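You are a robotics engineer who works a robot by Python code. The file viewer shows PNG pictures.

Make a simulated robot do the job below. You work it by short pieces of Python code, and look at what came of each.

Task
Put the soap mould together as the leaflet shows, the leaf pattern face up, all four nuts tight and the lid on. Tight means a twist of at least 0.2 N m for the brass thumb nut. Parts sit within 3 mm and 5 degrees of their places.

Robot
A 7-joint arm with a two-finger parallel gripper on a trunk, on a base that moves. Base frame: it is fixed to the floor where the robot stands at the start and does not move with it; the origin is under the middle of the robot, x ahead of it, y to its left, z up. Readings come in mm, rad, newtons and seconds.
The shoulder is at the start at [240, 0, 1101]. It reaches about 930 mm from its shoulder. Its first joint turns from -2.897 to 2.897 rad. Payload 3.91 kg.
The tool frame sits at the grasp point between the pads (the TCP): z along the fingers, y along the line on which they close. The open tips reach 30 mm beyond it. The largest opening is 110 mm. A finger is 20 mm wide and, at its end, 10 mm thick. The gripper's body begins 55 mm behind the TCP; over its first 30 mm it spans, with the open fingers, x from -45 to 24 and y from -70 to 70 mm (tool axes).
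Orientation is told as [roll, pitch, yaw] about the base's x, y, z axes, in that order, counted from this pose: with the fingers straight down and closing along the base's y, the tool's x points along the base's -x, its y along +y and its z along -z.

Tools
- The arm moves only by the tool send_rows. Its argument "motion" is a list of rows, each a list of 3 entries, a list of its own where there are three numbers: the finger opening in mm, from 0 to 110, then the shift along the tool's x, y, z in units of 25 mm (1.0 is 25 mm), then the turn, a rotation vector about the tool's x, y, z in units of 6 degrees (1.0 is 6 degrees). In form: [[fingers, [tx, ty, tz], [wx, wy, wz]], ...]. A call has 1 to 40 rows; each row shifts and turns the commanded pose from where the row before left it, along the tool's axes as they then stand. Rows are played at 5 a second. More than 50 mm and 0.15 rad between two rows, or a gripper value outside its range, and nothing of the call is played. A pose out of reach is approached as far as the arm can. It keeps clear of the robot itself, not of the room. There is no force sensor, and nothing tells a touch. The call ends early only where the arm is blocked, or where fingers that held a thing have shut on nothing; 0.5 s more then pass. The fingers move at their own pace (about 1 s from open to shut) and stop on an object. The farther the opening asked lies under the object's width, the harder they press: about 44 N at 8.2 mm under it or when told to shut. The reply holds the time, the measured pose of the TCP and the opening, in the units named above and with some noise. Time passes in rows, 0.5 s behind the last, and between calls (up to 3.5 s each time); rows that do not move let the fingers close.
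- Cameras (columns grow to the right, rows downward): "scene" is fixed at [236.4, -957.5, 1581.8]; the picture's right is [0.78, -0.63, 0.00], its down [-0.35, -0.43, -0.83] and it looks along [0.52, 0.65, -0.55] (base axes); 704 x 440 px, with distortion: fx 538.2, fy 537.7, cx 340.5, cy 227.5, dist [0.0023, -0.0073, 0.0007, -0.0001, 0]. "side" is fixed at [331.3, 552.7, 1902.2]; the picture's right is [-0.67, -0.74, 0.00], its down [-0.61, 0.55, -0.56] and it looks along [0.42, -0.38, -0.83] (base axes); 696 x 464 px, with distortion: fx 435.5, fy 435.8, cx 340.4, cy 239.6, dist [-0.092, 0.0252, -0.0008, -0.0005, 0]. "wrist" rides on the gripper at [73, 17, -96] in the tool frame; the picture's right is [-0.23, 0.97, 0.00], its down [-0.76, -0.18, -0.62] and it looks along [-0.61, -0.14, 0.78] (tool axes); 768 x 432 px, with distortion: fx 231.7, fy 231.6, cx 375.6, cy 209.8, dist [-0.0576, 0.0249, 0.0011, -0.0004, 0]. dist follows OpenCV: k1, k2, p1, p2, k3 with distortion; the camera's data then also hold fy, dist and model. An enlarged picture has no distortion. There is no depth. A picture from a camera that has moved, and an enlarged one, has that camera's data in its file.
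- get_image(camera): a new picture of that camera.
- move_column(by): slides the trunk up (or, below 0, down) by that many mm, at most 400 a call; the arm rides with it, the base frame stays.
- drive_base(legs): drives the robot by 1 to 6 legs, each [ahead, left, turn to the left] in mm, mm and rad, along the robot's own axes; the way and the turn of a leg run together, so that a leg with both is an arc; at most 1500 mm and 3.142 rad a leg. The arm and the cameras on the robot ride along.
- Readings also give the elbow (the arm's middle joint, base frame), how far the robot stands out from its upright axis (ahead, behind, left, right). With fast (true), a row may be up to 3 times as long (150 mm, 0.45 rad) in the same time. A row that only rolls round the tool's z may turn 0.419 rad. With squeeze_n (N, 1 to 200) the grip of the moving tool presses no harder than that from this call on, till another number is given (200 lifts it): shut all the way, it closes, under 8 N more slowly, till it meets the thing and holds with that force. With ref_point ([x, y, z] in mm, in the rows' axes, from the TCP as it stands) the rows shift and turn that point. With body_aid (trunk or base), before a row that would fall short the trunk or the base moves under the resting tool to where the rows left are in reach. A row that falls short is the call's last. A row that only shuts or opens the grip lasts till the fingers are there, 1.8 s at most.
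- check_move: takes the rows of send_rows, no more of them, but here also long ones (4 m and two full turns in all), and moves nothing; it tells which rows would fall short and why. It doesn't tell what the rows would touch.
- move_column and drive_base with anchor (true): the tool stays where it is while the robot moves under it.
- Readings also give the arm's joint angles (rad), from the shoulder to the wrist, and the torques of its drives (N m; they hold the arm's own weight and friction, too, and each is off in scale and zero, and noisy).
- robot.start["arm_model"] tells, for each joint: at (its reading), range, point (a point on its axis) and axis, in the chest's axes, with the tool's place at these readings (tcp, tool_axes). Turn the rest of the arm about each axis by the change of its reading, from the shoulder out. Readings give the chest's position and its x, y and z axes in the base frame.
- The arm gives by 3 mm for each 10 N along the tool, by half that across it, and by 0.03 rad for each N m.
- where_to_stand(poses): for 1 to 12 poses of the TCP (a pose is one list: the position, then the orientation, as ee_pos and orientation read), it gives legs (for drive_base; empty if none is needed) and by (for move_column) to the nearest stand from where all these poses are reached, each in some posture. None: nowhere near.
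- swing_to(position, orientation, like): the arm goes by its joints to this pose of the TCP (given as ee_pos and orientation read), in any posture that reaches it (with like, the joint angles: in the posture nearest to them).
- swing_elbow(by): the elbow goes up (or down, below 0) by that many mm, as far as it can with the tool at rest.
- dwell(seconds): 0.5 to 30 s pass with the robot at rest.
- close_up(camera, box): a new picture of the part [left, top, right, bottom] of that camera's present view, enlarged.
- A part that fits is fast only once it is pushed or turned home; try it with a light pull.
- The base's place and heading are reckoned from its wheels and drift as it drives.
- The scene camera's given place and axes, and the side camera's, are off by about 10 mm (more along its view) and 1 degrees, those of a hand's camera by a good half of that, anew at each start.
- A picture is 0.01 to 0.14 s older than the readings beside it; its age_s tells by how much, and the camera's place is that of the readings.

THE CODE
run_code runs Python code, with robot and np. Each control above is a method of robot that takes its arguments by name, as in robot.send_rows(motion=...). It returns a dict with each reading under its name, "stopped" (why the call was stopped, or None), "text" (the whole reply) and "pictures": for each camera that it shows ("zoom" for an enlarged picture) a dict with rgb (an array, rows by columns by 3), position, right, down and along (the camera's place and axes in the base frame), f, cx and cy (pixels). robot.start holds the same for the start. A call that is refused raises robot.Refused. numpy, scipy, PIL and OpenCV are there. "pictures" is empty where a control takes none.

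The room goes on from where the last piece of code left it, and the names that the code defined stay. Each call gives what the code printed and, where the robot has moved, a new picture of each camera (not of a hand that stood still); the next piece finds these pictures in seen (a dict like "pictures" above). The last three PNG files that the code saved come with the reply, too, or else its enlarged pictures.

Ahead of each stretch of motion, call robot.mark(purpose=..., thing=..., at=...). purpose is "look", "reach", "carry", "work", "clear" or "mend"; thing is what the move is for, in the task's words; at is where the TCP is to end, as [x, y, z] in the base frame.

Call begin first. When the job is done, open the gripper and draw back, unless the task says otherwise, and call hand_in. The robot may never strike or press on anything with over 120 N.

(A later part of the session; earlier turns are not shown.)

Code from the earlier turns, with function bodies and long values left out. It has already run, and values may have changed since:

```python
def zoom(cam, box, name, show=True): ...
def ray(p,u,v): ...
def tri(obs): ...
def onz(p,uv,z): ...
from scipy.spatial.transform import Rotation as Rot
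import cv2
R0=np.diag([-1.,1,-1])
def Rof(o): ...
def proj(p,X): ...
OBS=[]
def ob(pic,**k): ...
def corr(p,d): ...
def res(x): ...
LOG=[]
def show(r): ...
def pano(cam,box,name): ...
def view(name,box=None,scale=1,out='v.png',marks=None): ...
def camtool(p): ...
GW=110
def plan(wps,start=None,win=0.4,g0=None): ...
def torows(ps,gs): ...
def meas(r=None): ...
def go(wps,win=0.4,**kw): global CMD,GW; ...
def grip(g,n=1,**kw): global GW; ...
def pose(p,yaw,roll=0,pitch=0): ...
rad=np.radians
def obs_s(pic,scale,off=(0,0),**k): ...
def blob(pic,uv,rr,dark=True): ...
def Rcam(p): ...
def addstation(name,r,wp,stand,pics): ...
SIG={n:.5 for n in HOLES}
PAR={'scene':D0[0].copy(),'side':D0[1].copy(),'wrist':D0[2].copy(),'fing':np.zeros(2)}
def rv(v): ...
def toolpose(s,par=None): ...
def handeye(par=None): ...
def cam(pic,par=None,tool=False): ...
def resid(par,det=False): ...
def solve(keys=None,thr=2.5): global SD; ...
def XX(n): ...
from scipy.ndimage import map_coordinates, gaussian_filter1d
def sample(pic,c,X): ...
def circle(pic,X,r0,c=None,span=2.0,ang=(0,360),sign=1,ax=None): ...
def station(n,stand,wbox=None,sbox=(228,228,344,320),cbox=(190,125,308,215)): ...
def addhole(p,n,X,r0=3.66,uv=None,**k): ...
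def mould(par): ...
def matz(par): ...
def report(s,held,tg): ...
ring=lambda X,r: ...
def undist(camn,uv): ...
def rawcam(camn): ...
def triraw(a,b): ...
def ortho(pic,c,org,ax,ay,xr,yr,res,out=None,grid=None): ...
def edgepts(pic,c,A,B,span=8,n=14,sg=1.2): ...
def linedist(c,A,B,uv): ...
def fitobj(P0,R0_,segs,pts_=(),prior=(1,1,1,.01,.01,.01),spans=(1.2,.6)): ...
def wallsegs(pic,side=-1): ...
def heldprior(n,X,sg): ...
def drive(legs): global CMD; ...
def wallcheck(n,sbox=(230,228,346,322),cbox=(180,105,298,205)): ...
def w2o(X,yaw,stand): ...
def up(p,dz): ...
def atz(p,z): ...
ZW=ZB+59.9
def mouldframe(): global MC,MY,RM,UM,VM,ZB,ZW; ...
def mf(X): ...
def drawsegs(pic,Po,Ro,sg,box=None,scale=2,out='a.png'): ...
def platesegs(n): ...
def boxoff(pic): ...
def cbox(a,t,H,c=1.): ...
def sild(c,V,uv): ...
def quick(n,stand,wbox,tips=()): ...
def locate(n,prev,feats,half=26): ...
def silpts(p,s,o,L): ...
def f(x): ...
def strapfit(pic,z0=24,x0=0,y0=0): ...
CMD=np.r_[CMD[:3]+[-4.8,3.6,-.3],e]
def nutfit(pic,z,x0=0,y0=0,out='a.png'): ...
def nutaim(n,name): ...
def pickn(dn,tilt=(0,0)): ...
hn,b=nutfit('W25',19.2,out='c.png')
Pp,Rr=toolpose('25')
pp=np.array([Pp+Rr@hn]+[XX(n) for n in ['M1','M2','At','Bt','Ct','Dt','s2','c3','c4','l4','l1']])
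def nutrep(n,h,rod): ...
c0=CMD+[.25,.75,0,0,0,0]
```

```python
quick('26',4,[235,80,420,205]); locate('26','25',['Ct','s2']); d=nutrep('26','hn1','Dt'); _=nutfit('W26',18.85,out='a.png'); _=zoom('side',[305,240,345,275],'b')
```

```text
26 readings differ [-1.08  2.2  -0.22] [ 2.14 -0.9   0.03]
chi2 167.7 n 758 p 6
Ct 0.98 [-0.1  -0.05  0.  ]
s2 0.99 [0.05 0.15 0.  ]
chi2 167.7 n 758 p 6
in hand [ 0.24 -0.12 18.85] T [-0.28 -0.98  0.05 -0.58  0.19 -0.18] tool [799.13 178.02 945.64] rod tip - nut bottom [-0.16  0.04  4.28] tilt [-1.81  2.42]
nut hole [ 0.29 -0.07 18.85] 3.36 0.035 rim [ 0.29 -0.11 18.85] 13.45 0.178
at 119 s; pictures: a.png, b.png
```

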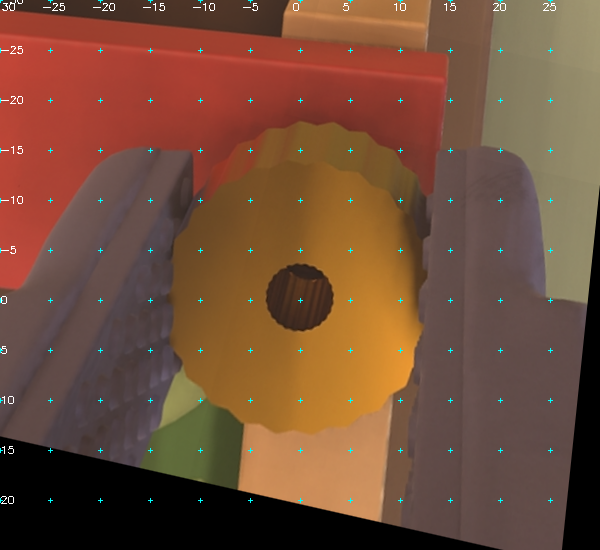

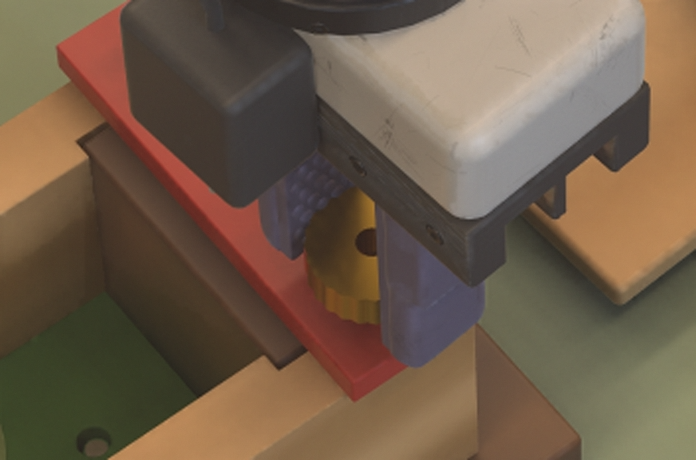

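```python
r=go([(up(CMD,-7),20,None)],win=.2)
```

```text
t 119.6 pos [800.5, 178.7, 942.5] ori [0.002, -0.002, 1.603] w 25.1 stopped None
  q [0.005, 1.696, -1.532, 2.0, -1.44, 1.55, -2.745] tau [2.34, 12.68, 4.39, -0.2, -0.23, -0.16, -0.09] elbow [919.9, -162.7, 1147.3] base [320.5, -199.8, 0.0] chest [460.9, -199.1, 1101.8]
  rows 3 meas-cmd [0.79 0.58 5.4 ] [ 2.   -2.    0.23] mrad
at 120 s; pictures: scene, wrist, side
```

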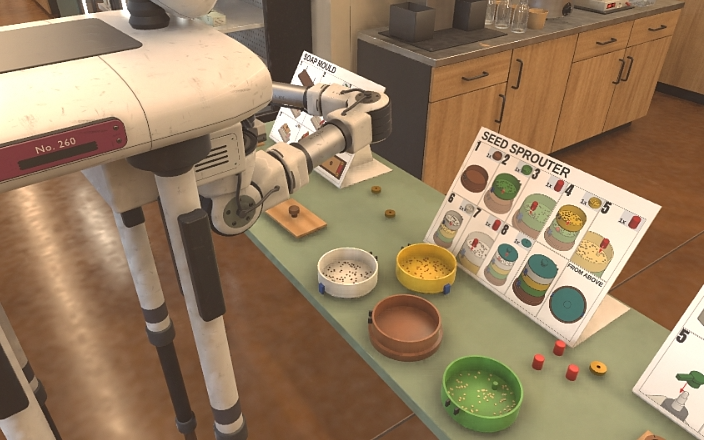

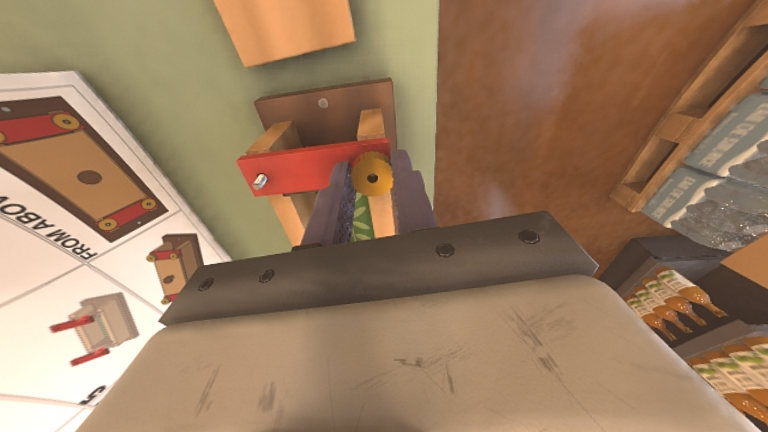

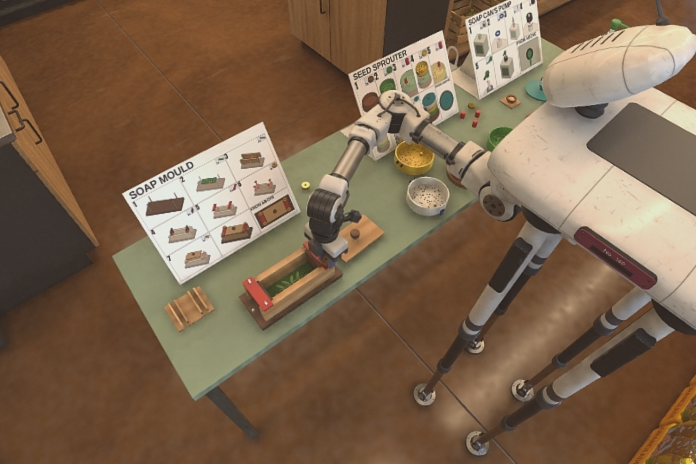

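```python
quick('27',4,[230,80,420,205]); locate('27','26',['Ct','s2']); d=nutrep('27','hn1','Dt'); _=nutfit('W27',18.85,out='a.png'); print('rod above strap',XX('Dt')[2]-ZW-8)
```

```text
27 readings differ [-1.39  1.15 -1.25] [ 0.27 -1.1   1.79]
chi2 167.8 n 768 p 6
Ct 0.99 [0.05 0.05 0.  ]
s2 0.99 [-0.1  -0.15  0.  ]
chi2 167.8 n 768 p 6
in hand [ 0.24 -0.12 18.85] T [-0.01 -0.01  0.07 -0.01  0.02 -0.01] tool [798.74 178.16 941.95] rod tip - nut bottom [ 0.22 -0.09  7.97] tilt [-1.54  2.05]
nut hole [ 0.29 -0.07 18.85] 3.35 0.038 rim [ 0.31 -0.12 18.85] 13.43 0.128
rod above strap 12.473069521124103
at 120 s; pictures: a.png
```

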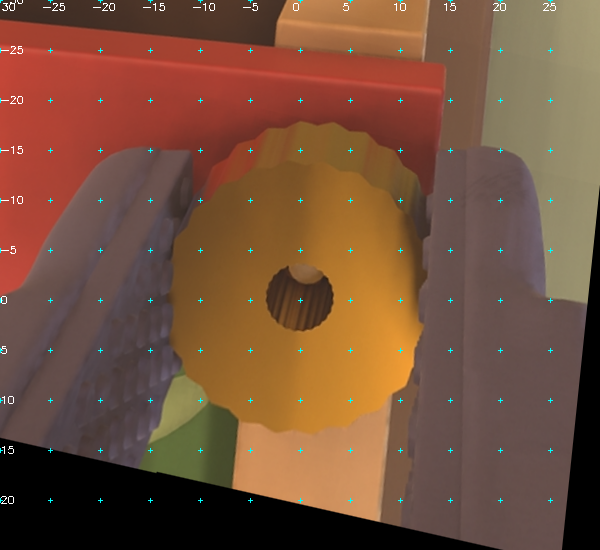

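```python
def turn(a,n=None,g=None,**kw):
    """a>0 clockwise seen from above; pure rolls"""
    global CMD,GW
    n=n or int(np.ceil(abs(a)/.40)); g=GW if g is None else g
    w=np.ones(n)
    if n>=4: w=np.r_[.55,w[1:],.55]
    w=w/w.sum()*a
    r=robot.send_rows(motion=[[g,[0,0,0],[0,0,x/np.radians(6)]] for x in w],**kw); GW=g
    y=CMD[5]-a; e=Rot.from_matrix(Rof(CMD[3:])@rv([0,0,a])@R0).as_euler('xyz'); e[2]+=2*np.pi*np.round((y-e[2])/(2*np.pi))
    CMD=np.r_[CMD[:3],e]; r['cmd']=CMD.copy(); show(r); e=meas()-CMD; print('  meas-cmd',e[:3],e[3:]*1000,'mrad')
    if r['stopped']: print(r['text'])
    return r
robot.mark(purpose='work',thing='brass thumb nut',at=[CMD[0],CMD[1],938])
r=turn(np.pi,squeeze_n=30)
```

```text
t 121.8 pos [800.4, 178.2, 942.0] ori [0.002, 0.002, -1.539] w 25.2 stopped None
  q [-0.002, 1.899, -1.667, 2.002, -1.307, 1.353, 0.36] tau [0.76, 12.59, 4.69, -1.8, -0.48, -0.65, 0.05] elbow [906.8, -159.8, 1213.2] base [320.5, -199.8, 0.0] chest [460.7, -199.3, 1101.7]
  meas-cmd [0.69 0.08 4.9 ] [ 2.    2.   -0.17] mrad
at 122 s; pictures: scene, wrist, side
```

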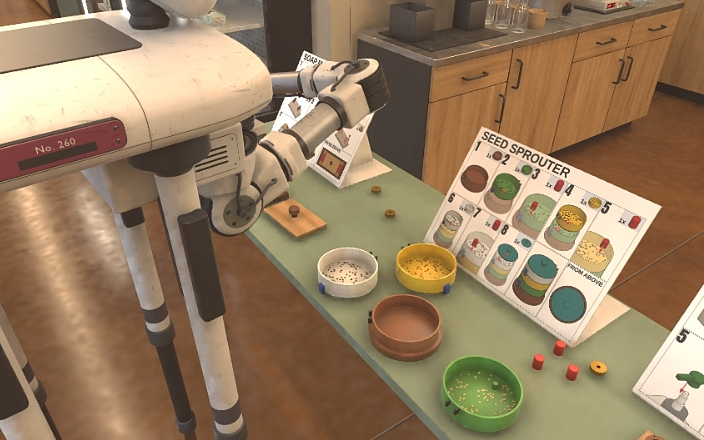

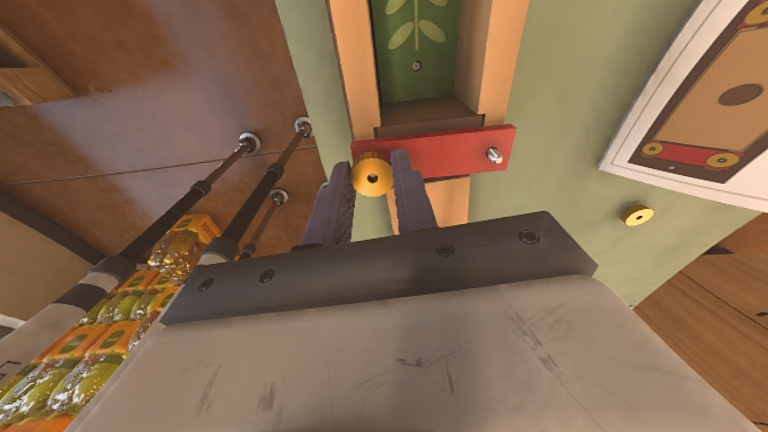

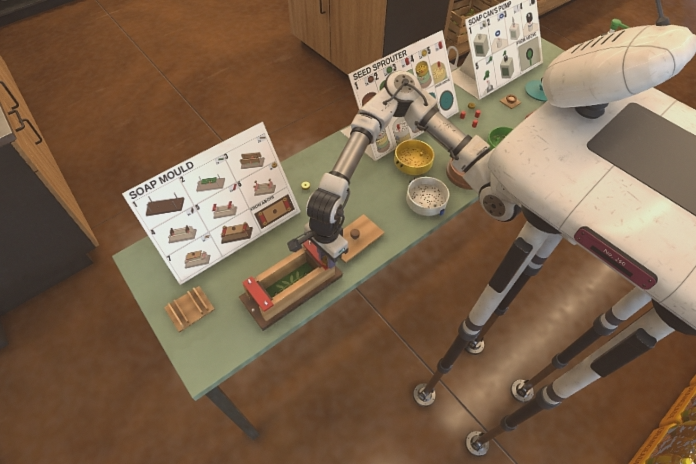

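```python
quick('28',4,[310,20,520,215]); _=nutfit('W28',18.85,out='a.png'); view('W28',scale=.7,out='b.png',marks=proj(cam('W28'),np.array([XX(n) for n in ['M1','M2','Ct','Dt','s2']])))
```

```text
28 readings differ [-1.94 -0.37 -0.4 ] [-2.23  1.01  3.22]
nut hole [ 0.19 -0.08 18.85] 3.36 0.037 rim [ 0.22 -0.12 18.85] 13.51 0.168
at 122 s; pictures: a.png, b.png
```

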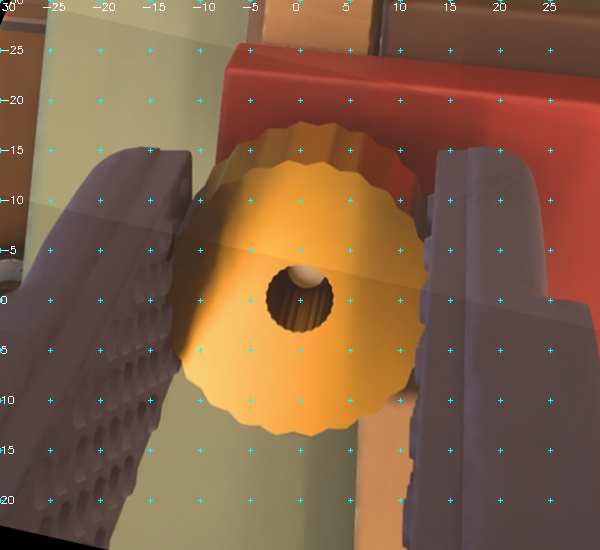

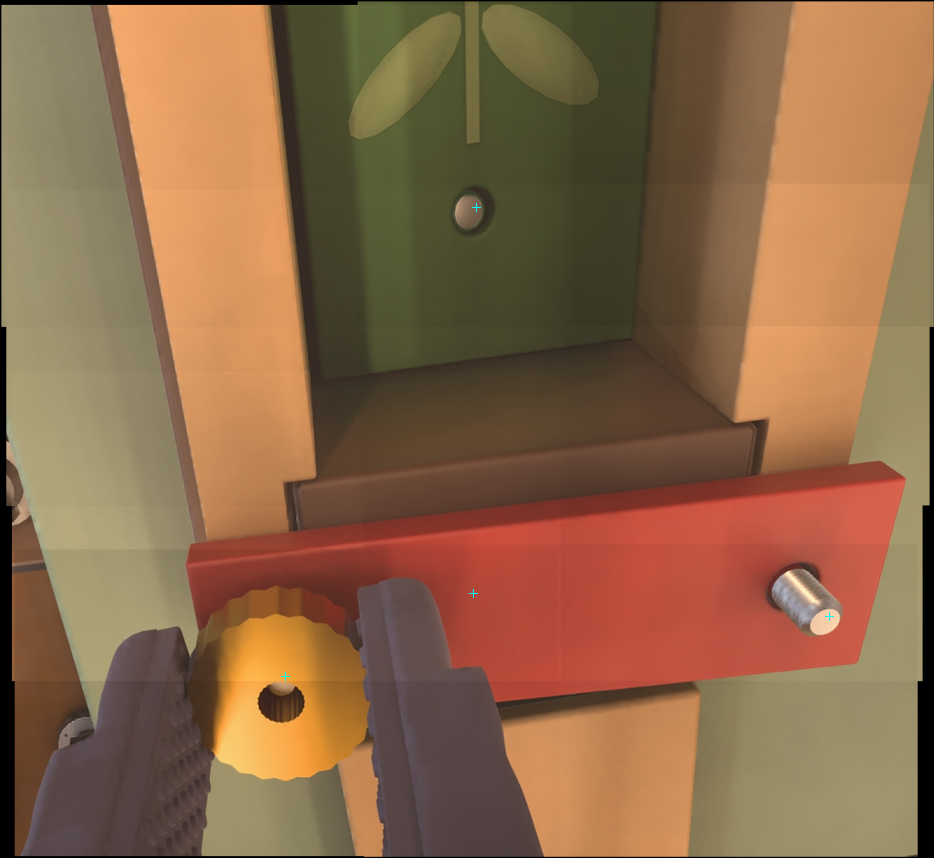

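```python
def roddepth(pic,z):
    """depth of the rod's flat tip under the nut's top, from the tip's near edge seen in the bore; also knurl phase"""
    ct=cam(pic,tool=True); Xn,b=nutfit(pic,z,out=None); cp=ct['position']; dirn=(cp-Xn)[:2]; L=np.linalg.norm(dirn); dirn=np.r_[dirn/L,0]; H=z-cp[2]; side=np.array([-dirn[1],dirn[0],0])
    ds=np.arange(.3,8,.02); a=rad(np.linspace(-50,50,21))
    def val(rr):
        X=Xn+ds[:,None,None]*np.array([0,0,1.])+rr*(-np.cos(a)[None,:,None]*dirn+np.sin(a)[None,:,None]*side)
        return sample(pic,ct,X).sum(2).mean(1)
    s=gaussian_filter1d(val(1.87)-val(2.17),3); dep=ds[np.abs(s).argmax()]
    th=np.linspace(0,2*np.pi,720,endpoint=False); v=sample(pic,ct,Xn+13.5*np.c_[np.cos(th),np.sin(th),0*th]); v=v[:,0]+v[:,1]-3*v[:,2]
    m=np.abs(((th-np.pi+.2)+np.pi)%(2*np.pi)-np.pi)<.9; v=(v-gaussian_filter1d(v,20,mode='wrap'))*m
    ph=np.degrees(np.angle((v*np.exp(24j*th)).sum()))/24
    print(pic,'rod tip depth',round(dep,2),'knurl phase deg',round(ph,1)); return dep,ph
roddepth('W27',18.85); roddepth('W28',18.85)
r=turn(2.53)
```

```text
nut hole [ 0.29 -0.07 18.85] 3.35 0.038 rim [ 0.31 -0.12 18.85] 13.43 0.128
W27 rod tip depth 5.98 knurl phase deg -5.5
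nut hole [ 0.19 -0.08 18.85] 3.36 0.037 rim [ 0.22 -0.12 18.85] 13.51 0.168
W28 rod tip depth 5.42 knurl phase deg -5.3
t 123.8 pos [801.0, 179.7, 940.7] ori [-0.001, 0.002, 2.215] w 25.2 stopped None
  q [-0.01, 1.946, -1.7, 2.0, -1.276, 1.307, 2.876] tau [0.75, 12.53, 4.58, -1.0, -0.08, -0.4, 0.16] elbow [896.7, -160.6, 1230.8] base [320.5, -199.8, 0.0] chest [460.9, -199.1, 1102.1]
  meas-cmd [1.29 1.58 3.6 ] [-1.    2.    0.64] mrad
at 124 s; pictures: scene, wrist, side
```

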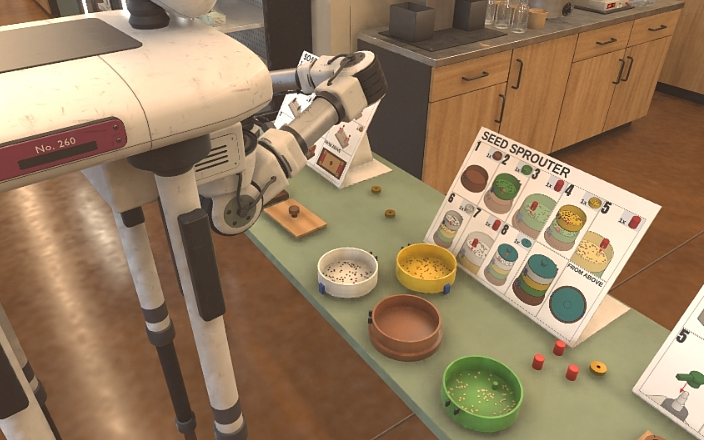

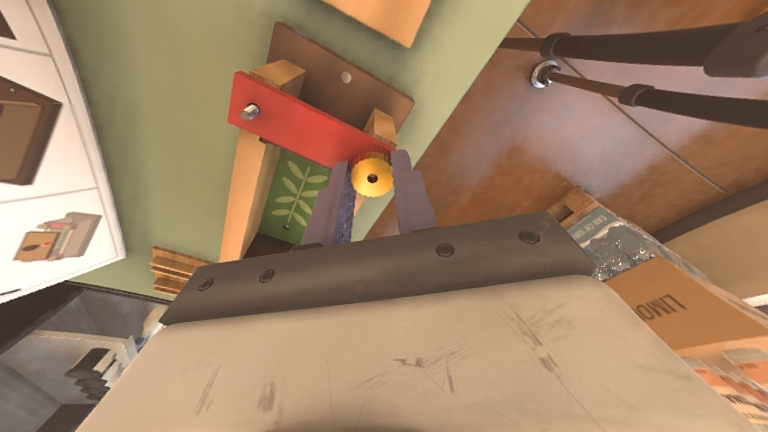

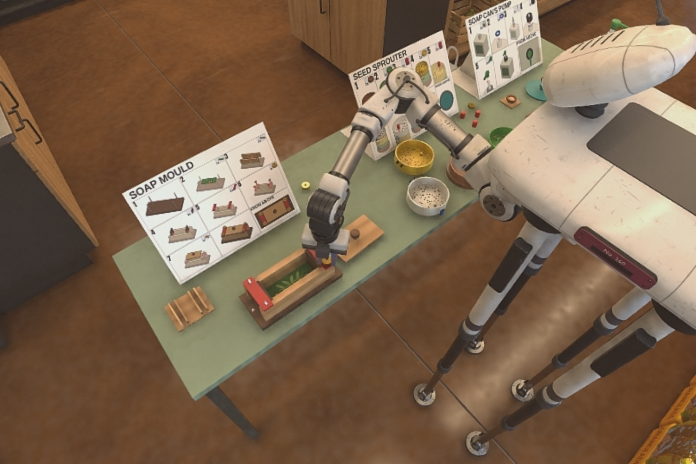

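```python
quick('29',4,[308,140,436,212]); _=roddepth('W29',18.85); _=nutfit('W29',18.85,out='a.png'); _=zoom('side',[305,240,345,275],'b')
```

```text
29 readings differ [-2.32  0.52  0.64] [2.23 0.56 1.36]
nut hole [ 0.19 -0.11 18.85] 3.35 0.039 rim [ 0.2  -0.13 18.85] 13.46 0.099
W29 rod tip depth 5.06 knurl phase deg -5.2
nut hole [ 0.19 -0.11 18.85] 3.35 0.039 rim [ 0.2  -0.13 18.85] 13.46 0.099
at 124 s; pictures: a.png, b.png
```

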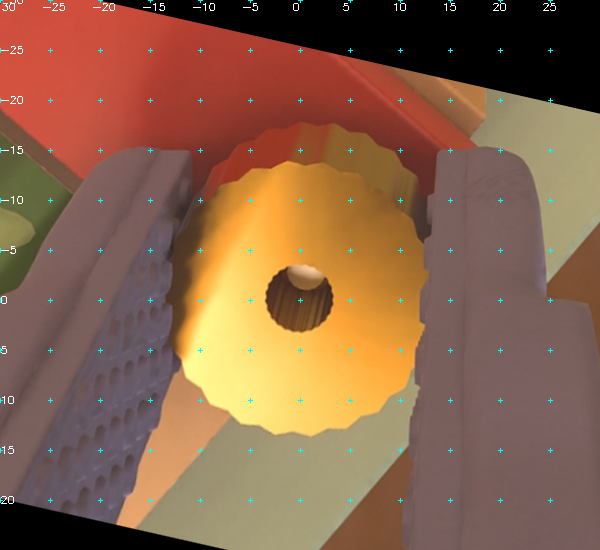

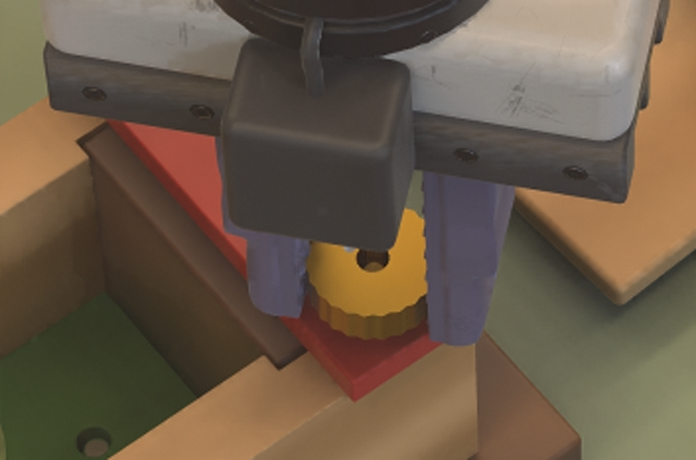

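```python
def rollrows(a,g):
    n=int(np.ceil(abs(a)/.405)); w=np.ones(n)
    if n>=4: w=np.r_[.55,w[1:],.55]
    return [[g,[0,0,0],[0,0,x/np.radians(6)]] for x in w/w.sum()*a]
def play(rows,**kw):
    global CMD,GW
    r=robot.send_rows(motion=rows,**kw); GW=rows[-1][0]; p=CMD[:3].copy(); Rr=Rof(CMD[3:]); y=CMD[5]
    for g,t,w in rows: p=p+Rr@np.array(t)*25; Rr=Rr@rv(np.array(w)*np.radians(6)); y-=w[2]*np.radians(6)
    e=Rot.from_matrix(Rr@R0).as_euler('xyz'); e[2]+=2*np.pi*np.round((y-e[2])/(2*np.pi)); CMD=np.r_[p,e]; r['cmd']=CMD.copy(); LOG.append(r); e=meas()-CMD
    print('t',r['t'],'z',r['ee_pos'][2],'w',r['gripper_width'],'q7',r['joint angles'][6],'tau',r['joint torques'],'err',e[:3],e[3:]*1000,r['stopped'])
    if r['stopped']: print(r['text']); raise RuntimeError('stopped')
    return r
def q7(): return LOG[-1]['joint angles'][6]
Z0=[0,0,0]
def unwind(): return play([[38,Z0,Z0]]+rollrows(-2.88-q7(),38))
r=unwind()
quick('30',4,[308,140,436,212]); Pp,Rr=toolpose('30'); zt=Pp[2]-(XX('Dt')[2]+5.06); print(zt); _=roddepth('W30',zt); _=nutfit('W30',zt)
```

```text
t 128.1 z 939.1 w 38.3 q7 -2.822 tau [1.23, 14.76, 6.54, -0.32, -0.12, 0.05, -0.03] err [1.49 1.38 2.  ] [ 2.   -6.    0.83] None
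30 readings differ [-2.03 -0.19 -0.33] [ 0.8  -0.04  0.05]
16.79970076193308
nut hole [ 0.08  0.13 16.8 ] 3.36 0.038 rim [ 0.08  0.14 16.8 ] 13.49 0.044
W30 rod tip depth 5.12 knurl phase deg -5.3
nut hole [ 0.08  0.13 16.8 ] 3.36 0.038 rim [ 0.08  0.14 16.8 ] 13.49 0.044
at 128 s; pictures: scene, wrist, side, a.png
```

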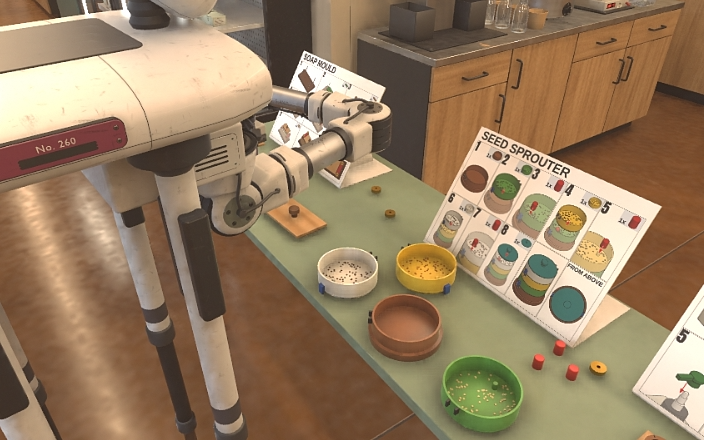

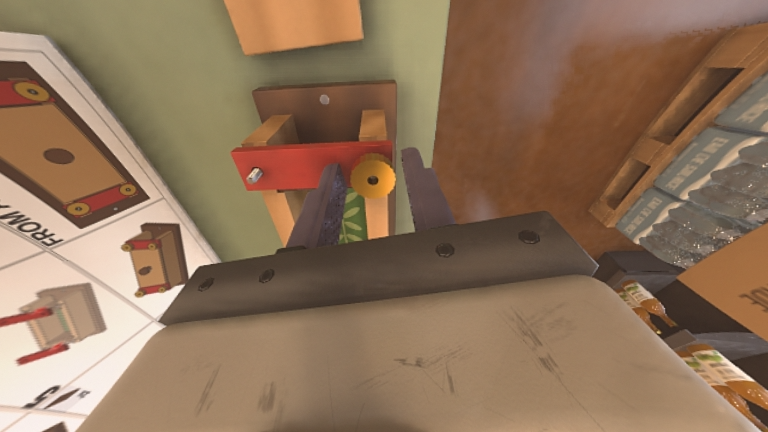

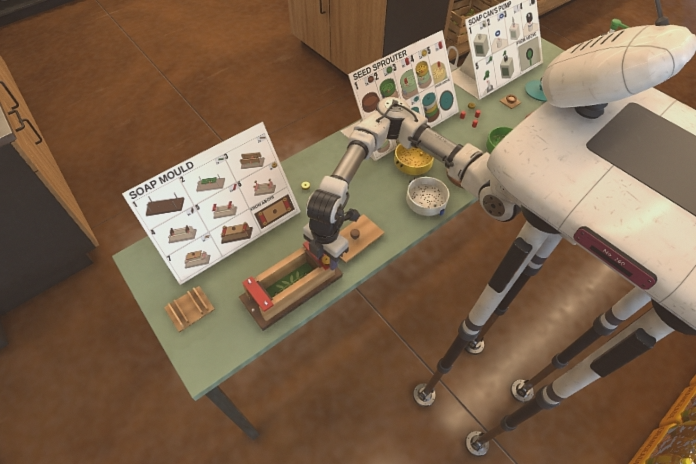

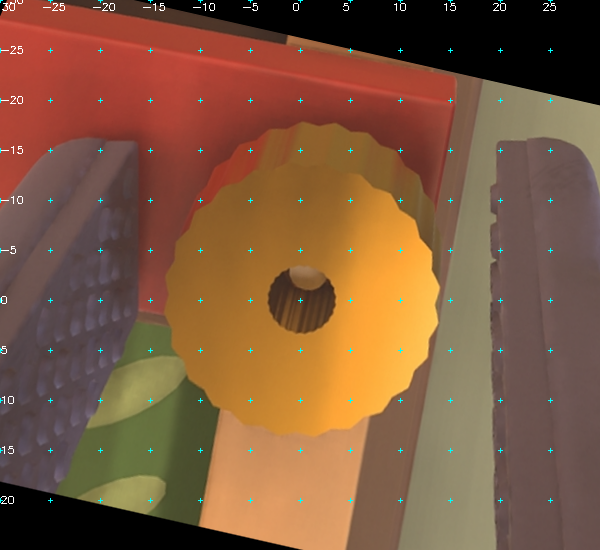

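```python
NS=[100]
def nutlook(z,out=None):
    NS[0]+=1; n='N%d'%NS[0]; pano('wrist',[308,140,436,212],n)
    ct=cam(n,tool=True)
    for it in range(2):   # height from the known bore and rim sizes
        im=ortho(n,ct,[0,0,z],[0,1,0],[-1,0,0],(-20,20),(-20,20),.2).astype(float)
        Xo,ro,eo,_=circle(n,[0,0,z] if it==0 else Xo2,13.47,ct,span=1.5 if it==0 else .7,sign=0,ang=(95,265))
        Xo2=Xo
    dep,ph=roddepth(n,z)
    if out: ortho(n,ct,[0,0,z],[0,1,0],[-1,0,0],(-30,30),(-30,25),.1,out,5)
    return dep,ph
def stroke(a=None,**kw): return play([[0,Z0,Z0]]+rollrows(a or 2.92-q7(),0),**kw)
dep=5.1; zt=16.8
for i in range(3):
    if i: unwind()
    stroke(); d2,ph=nutlook(zt,'a.png')
    if not .7<dep-d2<1.15: print('odd'); dep=d2; break
    zt+=dep-d2; dep=d2
```

```text
t 133.3 z 937.8 w 25.4 q7 2.871 tau [2.09, 15.65, 8.27, -2.22, -0.05, 0.09, -0.02] err [0.19 1.18 0.7 ] [-2.    0.   -1.36] None
nut hole [ 0.15 -0.15 16.8 ] 3.36 0.039 rim [ 0.14 -0.16 16.8 ] 13.48 0.046
N101 rod tip depth 4.16 knurl phase deg -5.2
t 138.2 z 937.7 w 38.4 q7 -2.824 tau [1.64, 14.09, 6.17, -0.37, -0.15, -0.11, 0.06] err [0.49 0.38 0.6 ] [-2.   -5.   -5.17] None
t 143.4 z 936.9 w 25.2 q7 2.876 tau [2.83, 15.86, 8.49, -1.82, -0.13, 0.09, -0.01] err [ 1.19  1.68 -0.2 ] [-2.    0.   -5.36] None
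nut hole [-0.47 -0.18 17.74] 3.39 0.042 rim [-0.49 -0.19 17.74] 13.5 0.064
N102 rod tip depth 3.18 knurl phase deg -5.6
t 148.2 z 937.8 w 38.3 q7 -2.836 tau [2.08, 13.96, 6.42, -0.02, -0.17, 0.08, 0.04] err [1.79 0.48 0.7 ] [ 0.   -7.   -4.17] None
t 153.3 z 938.2 w 25.6 q7 2.875 tau [1.68, 14.21, 7.43, -1.71, -0.24, -0.02, -0.09] err [1.49 0.78 1.1 ] [-3.    0.   -3.36] None
nut hole [ 7.18  6.85 18.72] 3.47 0.162 rim [ 7.18  6.57 18.72] 12.37 0.209
N103 rod tip depth 7.98 knurl phase deg -0.7
odd
at 153 s; pictures: scene, wrist, side, a.png
```

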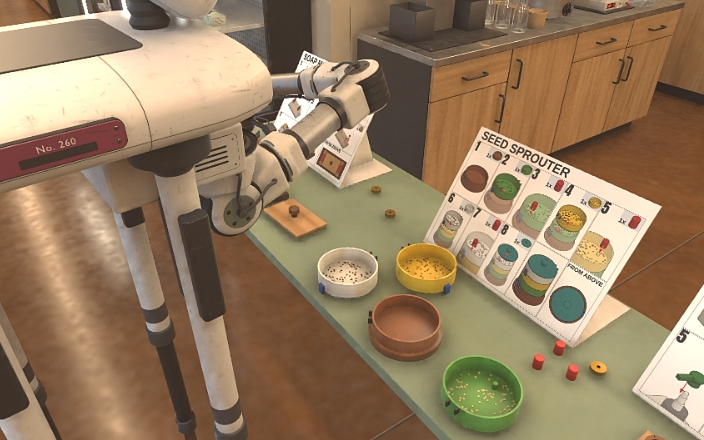

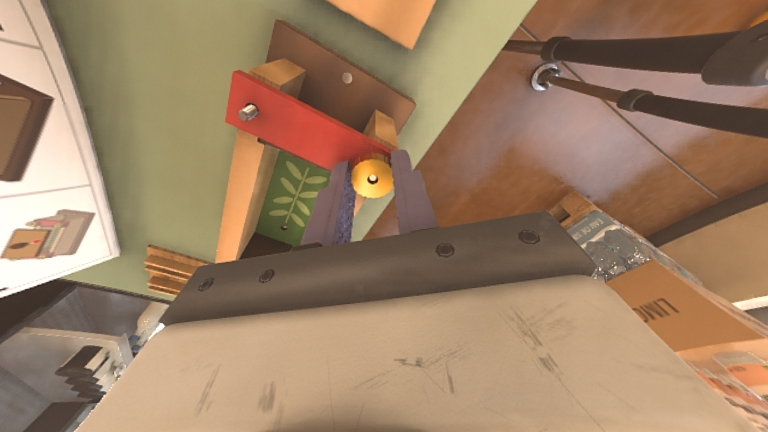

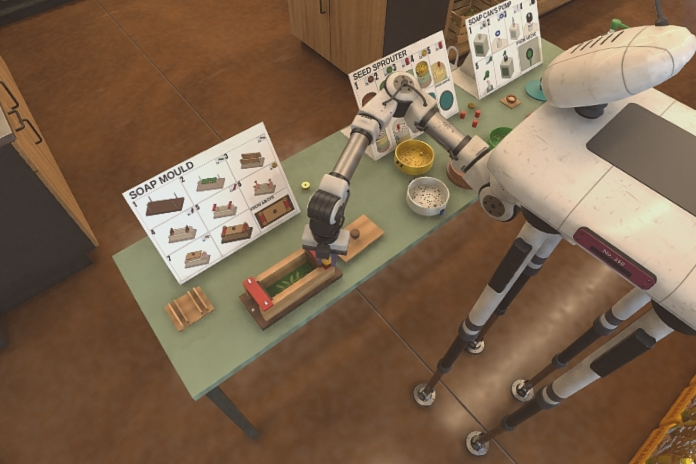

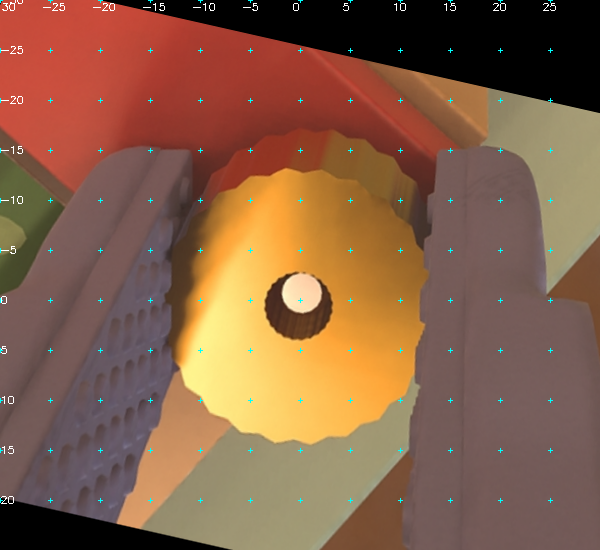

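```python
def nutfit(pic,z,x0=0,y0=0,out='a.png'):
    ct=cam(pic,tool=True); im=ortho(pic,ct,[x0,y0,z],[0,1,0],[-1,0,0],(-22,22),(-22,22),.1).astype(np.float32)
    im=cv2.GaussianBlur(im,(0,0),2); g=np.sqrt((cv2.Sobel(im,-1,1,0)**2+cv2.Sobel(im,-1,0,1)**2).sum(2)); g=np.minimum(g,60)
    k=np.zeros((281,281),np.float32); cv2.circle(k,(140,140),135,1,3); cv2.circle(k,(140,140),34,3,3); m=cv2.matchTemplate(g,k,cv2.TM_CCORR)
    i,j=np.unravel_index(m.argmax(),m.shape); X=np.array([x0-((i+140)*.1-22),y0+(j+140)*.1-22,z])
    Xn,rr,e,b=circle(pic,X,3.36,ct,span=.5); Xo,ro,eo,_=circle(pic,Xn,13.45,ct,span=.6,sign=0)
    print('  nut hole',Xn,rr,e,'rim',Xo,ro,eo)
    if out: ortho(pic,ct,[0,0,z],[0,1,0],[-1,0,0],(-30,30),(-30,25),.1,out,5)
    return Xn,b
def nutlook(z,out=None):
    NS[0]+=1; n='N%d'%NS[0]; pano('wrist',[308,140,436,212],n); dep,ph=roddepth(n,z)
    if out: ortho(n,cam(n,tool=True),[0,0,z],[0,1,0],[-1,0,0],(-30,30),(-30,25),.1,out,5)
    return dep,ph
dep,ph=roddepth('N103',18.7); assert 2.0<dep<2.6
unwind(); stroke(1.3); dep,ph0=nutlook(19,'a.png')
for i in range(8):
    r=LOG[-1]; lag=(meas()-CMD)[5]
    if abs(r['joint torques'][6])>.22 or lag>.008: break
    r=play(rollrows(.38,0)); dep,ph=nutlook(19,'a.png')
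    if abs((ph-ph0+7.5)%15-7.5)>1.5: break
```

```text
nut hole [-0.53 -0.18 18.7 ] 3.39 0.04 rim [-0.56 -0.23 18.7 ] 13.5 0.087
N103 rod tip depth 2.24 knurl phase deg -5.6
t 158.4 z 937.3 w 38.6 q7 -2.836 tau [1.38, 14.38, 7.17, -0.26, -0.16, -0.04, 0.05] err [0.39 0.88 0.2 ] [ 1.   -1.   -3.17] None
t 160.8 z 938.2 w 25.3 q7 -1.536 tau [1.8, 14.4, 7.01, -0.53, -0.07, -0.22, -0.02] err [1.19 1.18 1.1 ] [ 2.   -1.   -7.17] None
  nut hole [ 0.26 -0.13 19.  ] 3.38 0.038 rim [ 0.23 -0.16 19.  ] 13.49 0.096
N104 rod tip depth 2.04 knurl phase deg -5.9
t 161.4 z 938.1 w 25.2 q7 -1.159 tau [1.49, 14.47, 7.12, -0.52, -0.04, 0.03, 0.01] err [1.19 1.08 1.  ] [ 2.   -1.   -3.17] None
  nut hole [ 0.26 -0.13 19.  ] 3.38 0.036 rim [ 0.23 -0.15 19.  ] 13.48 0.094
N105 rod tip depth 1.98 knurl phase deg -6.9
t 162.0 z 938.0 w 25.2 q7 -0.78 tau [1.74, 14.65, 6.59, -0.64, 0.05, -0.06, 0.09] err [1.19 0.88 0.9 ] [ 2.    0.   -3.17] None
  nut hole [ 0.26 -0.13 19.  ] 3.38 0.035 rim [ 0.23 -0.16 19.  ] 13.48 0.087
N106 rod tip depth 1.92 knurl phase deg -6.2
t 162.5 z 938.0 w 25.2 q7 -0.403 tau [0.08, 14.56, 7.51, -0.39, 0.14, -0.39, 0.25] err [1.09 0.78 0.9 ] [ 2.   -3.   -0.17] None
  nut hole [ 0.25 -0.13 19.  ] 3.37 0.038 rim [ 0.23 -0.16 19.  ] 13.47 0.079
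N107 rod tip depth 1.9 knurl phase deg -6.2
at 163 s; pictures: scene, wrist, side, a.png
```

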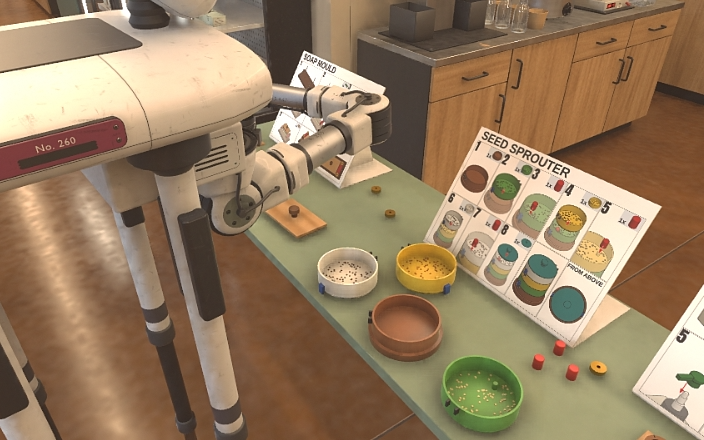

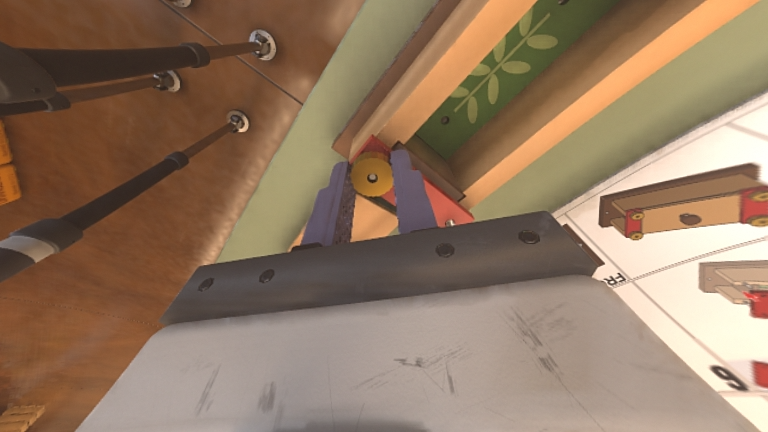

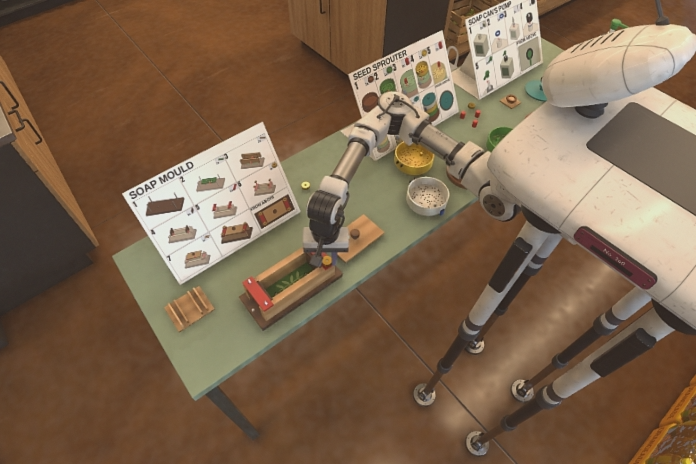

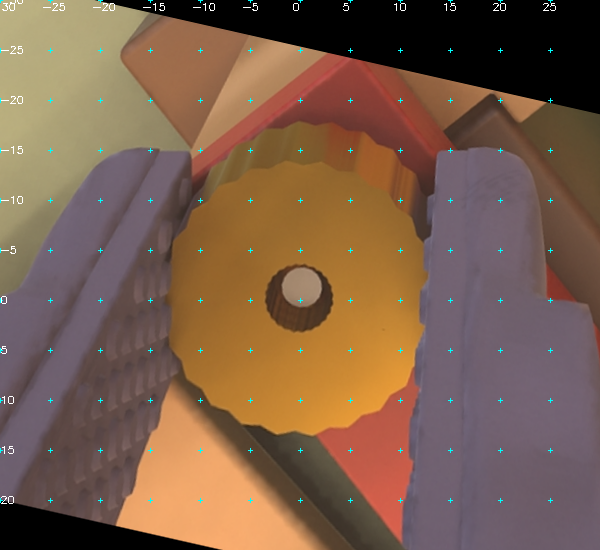

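```python
for i in range(3):
    r=play(rollrows(.17,0)); dep,ph=nutlook(19,'a.png')
    if r['joint torques'][6]>.40 or abs((ph-ph0+7.5)%15-7.5)>2: break
t7=np.array([r['joint torques'][6] for r in LOG[:55]]); print('idle tau7',t7.mean(),t7.std())
```

```text
t 163.5 z 938.0 w 25.3 q7 -0.239 tau [1.63, 15.16, 7.54, -1.45, -0.07, 0.14, 0.19] err [1.09 0.78 0.9 ] [0.   5.   2.83] None
  nut hole [ 0.15 -0.13 19.  ] 3.38 0.035 rim [ 0.01 -0.29 19.  ] 13.55 0.203
N108 rod tip depth 1.86 knurl phase deg -7.2
t 164.6 z 938.4 w 25.5 q7 -0.073 tau [2.36, 15.34, 7.94, -1.26, -0.09, 0.01, 0.29] err [0.99 0.78 1.3 ] [-1.    6.    4.83] None
  nut hole [ 0.28 -0.09 19.  ] 3.37 0.035 rim [ 0.2 -0.1 19. ] 13.53 0.157
N109 rod tip depth 1.84 knurl phase deg 3.9
idle tau7 -0.014545454545454545 0.0604774392741378
at 165 s; pictures: scene, wrist, side, a.png
```

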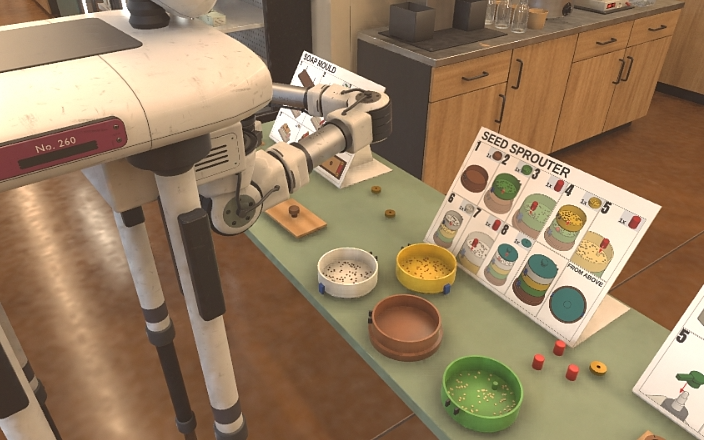

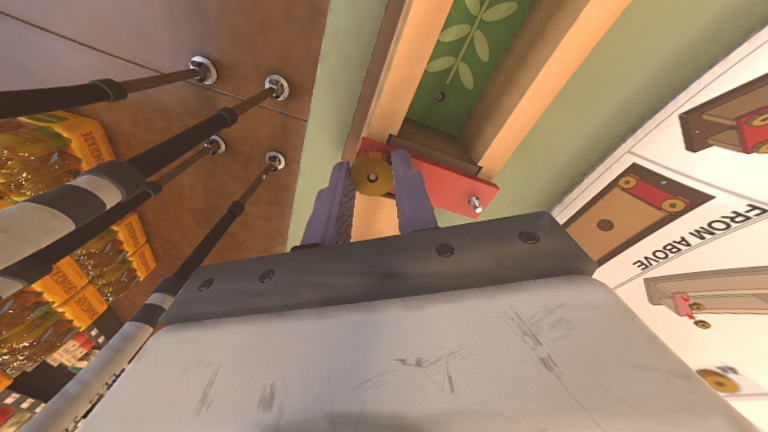

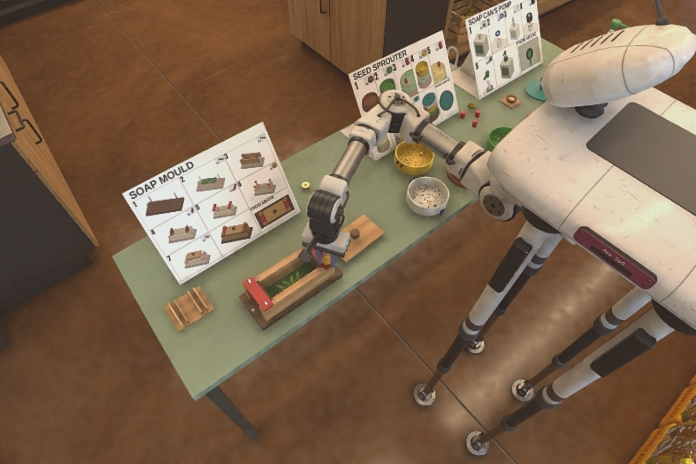

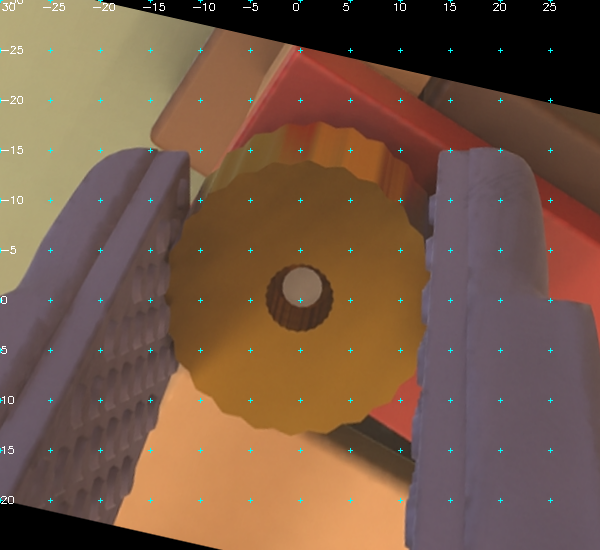

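```python
r=play(rollrows(.15,0)+rollrows(.15,0),squeeze_n=200); dep,ph=nutlook(19,'a.png')
```

```text
t 165.6 z 939.1 w 25.6 q7 0.234 tau [1.6, 15.79, 7.67, -1.51, -0.37, -0.09, 0.1] err [ 0.49 -0.22  2.  ] [ 0.    6.   -4.17] None
  nut hole [ 0.54 -0.02 19.  ] 3.36 0.034 rim [ 0.54 -0.07 19.  ] 13.48 0.182
N110 rod tip depth 1.86 knurl phase deg 1.7
at 166 s; pictures: scene, wrist, side, a.png
```

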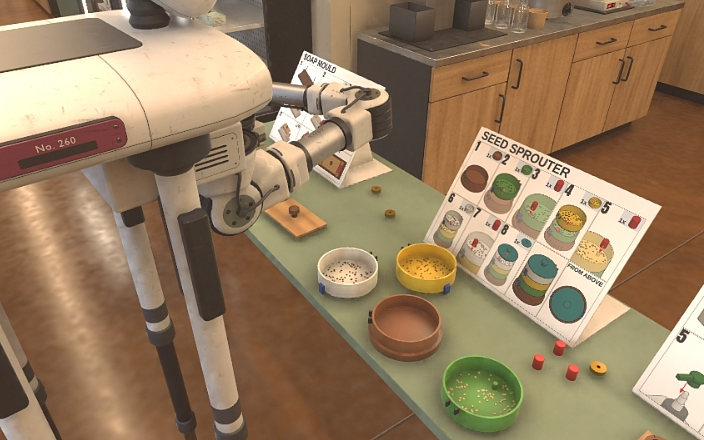

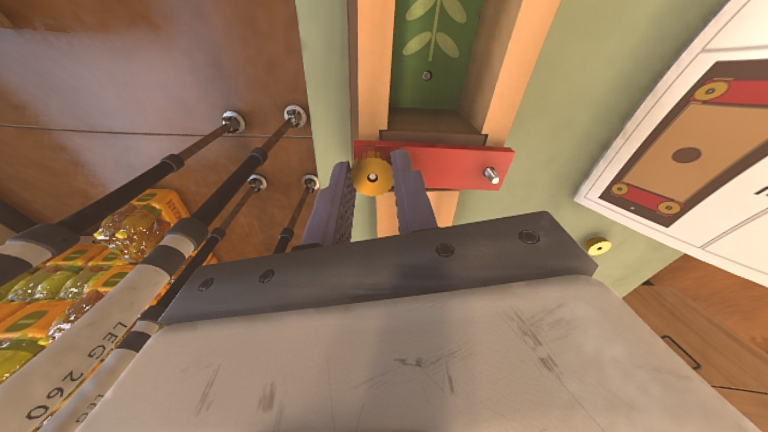

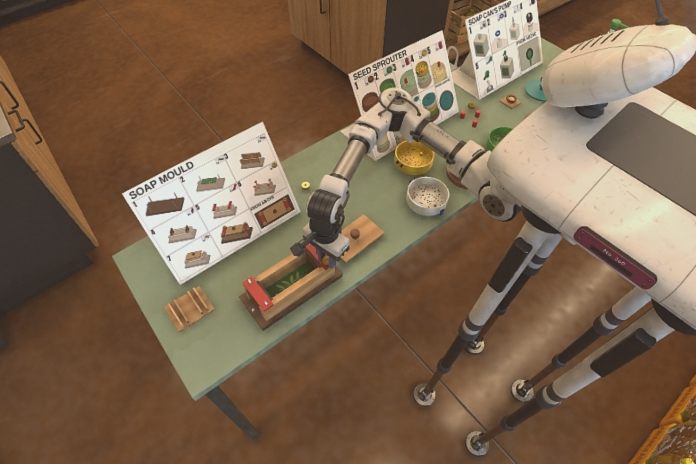

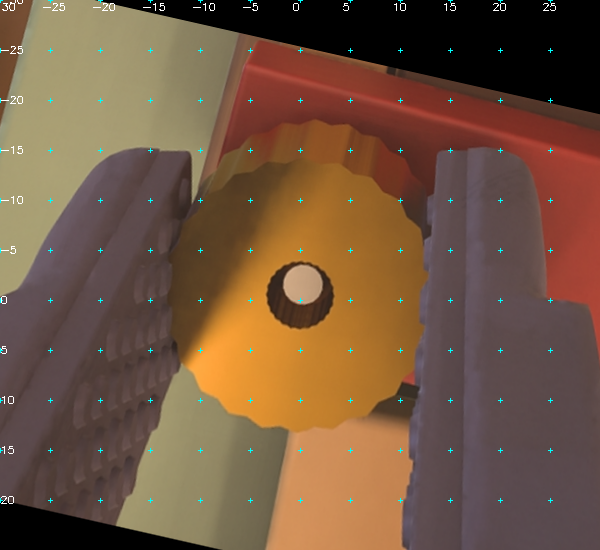

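```python
r=play(rollrows(.19,0)); dep,ph=nutlook(19.5,'a.png')
```

```text
t 166.2 z 939.3 w 25.5 q7 0.412 tau [2.2, 15.72, 7.9, -1.52, -0.07, -0.05, 0.46] err [ 0.49 -0.02  2.2 ] [-3.    6.    8.83] None
  nut hole [ 0.21 -0.06 19.5 ] 3.36 0.033 rim [ 0.15 -0.11 19.5 ] 13.55 0.182
N111 rod tip depth 1.86 knurl phase deg -6.7
at 166 s; pictures: scene, wrist, side, a.png
```

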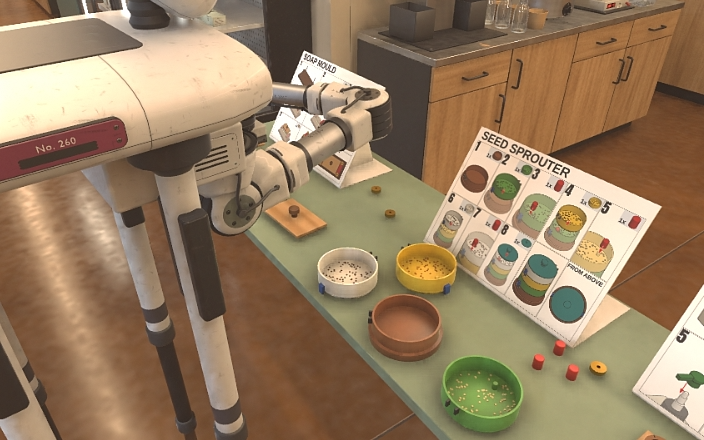

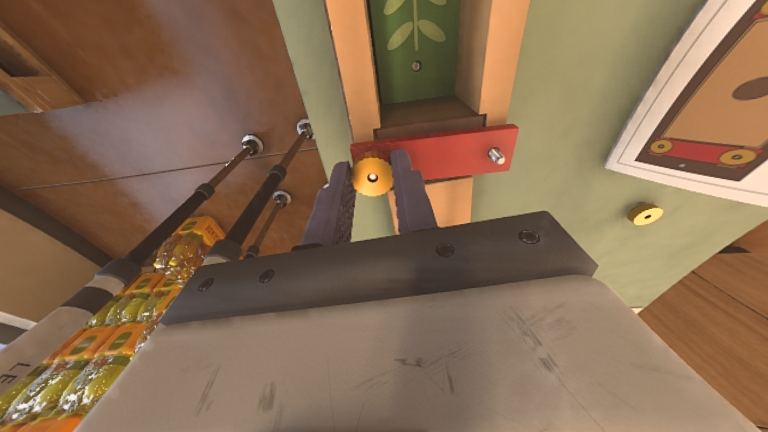

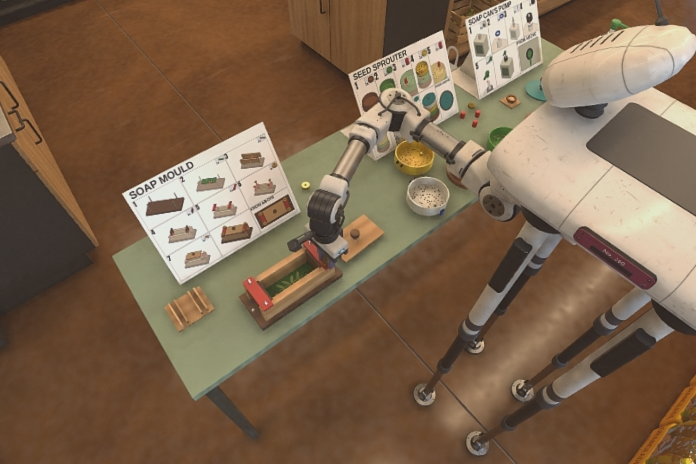

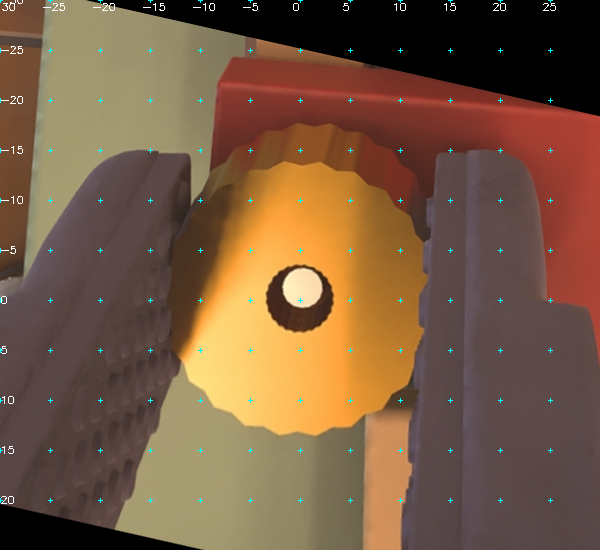

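```python
print(CMD)
def tonut(name,yaw,via=(),zh=878):
    g=atz(w2o(XX(name),yaw,4),852.5)-[1,1,0,0,0,0]
    robot.mark(purpose='clear',thing='brass thumb nut',at=[CMD[0],CMD[1],972])
    play([[44,Z0,Z0]])
    robot.mark(purpose='reach',thing='next brass thumb nut',at=g[:3].tolist())
    return go([(atz(CMD,975),150,None),*via,(atz(g,945),220,None),(atz(g,zh),130,None)])
r=tonut('n2',rad(28))
```

```text
[799.71 178.12 937.1    0.     0.    -1.56]
t 167.8 z 938.8 w 44.1 q7 0.421 tau [2.11, 14.26, 6.49, -0.59, -0.17, -0.02, 0.03] err [0.59 0.08 1.7 ] [-2.    6.   -1.17] None
t 172.4 pos [1049.2, -107.2, 878.7] ori [0.005, -0.002, 0.483] w 44.1 stopped None
  q [0.733, 1.499, -1.566, 1.822, -1.634, 1.588, -2.531] tau [1.96, 15.54, 7.71, 0.04, -0.07, 0.01, 0.05] elbow [853.1, -408.3, 1075.3] base [320.5, -199.8, 0.0] chest [462.4, -198.6, 1102.4]
  rows 21 meas-cmd [-0.53 -1.04  0.7 ] [ 5.   -2.   -3.32] mrad
at 172 s; pictures: scene, wrist, side
```

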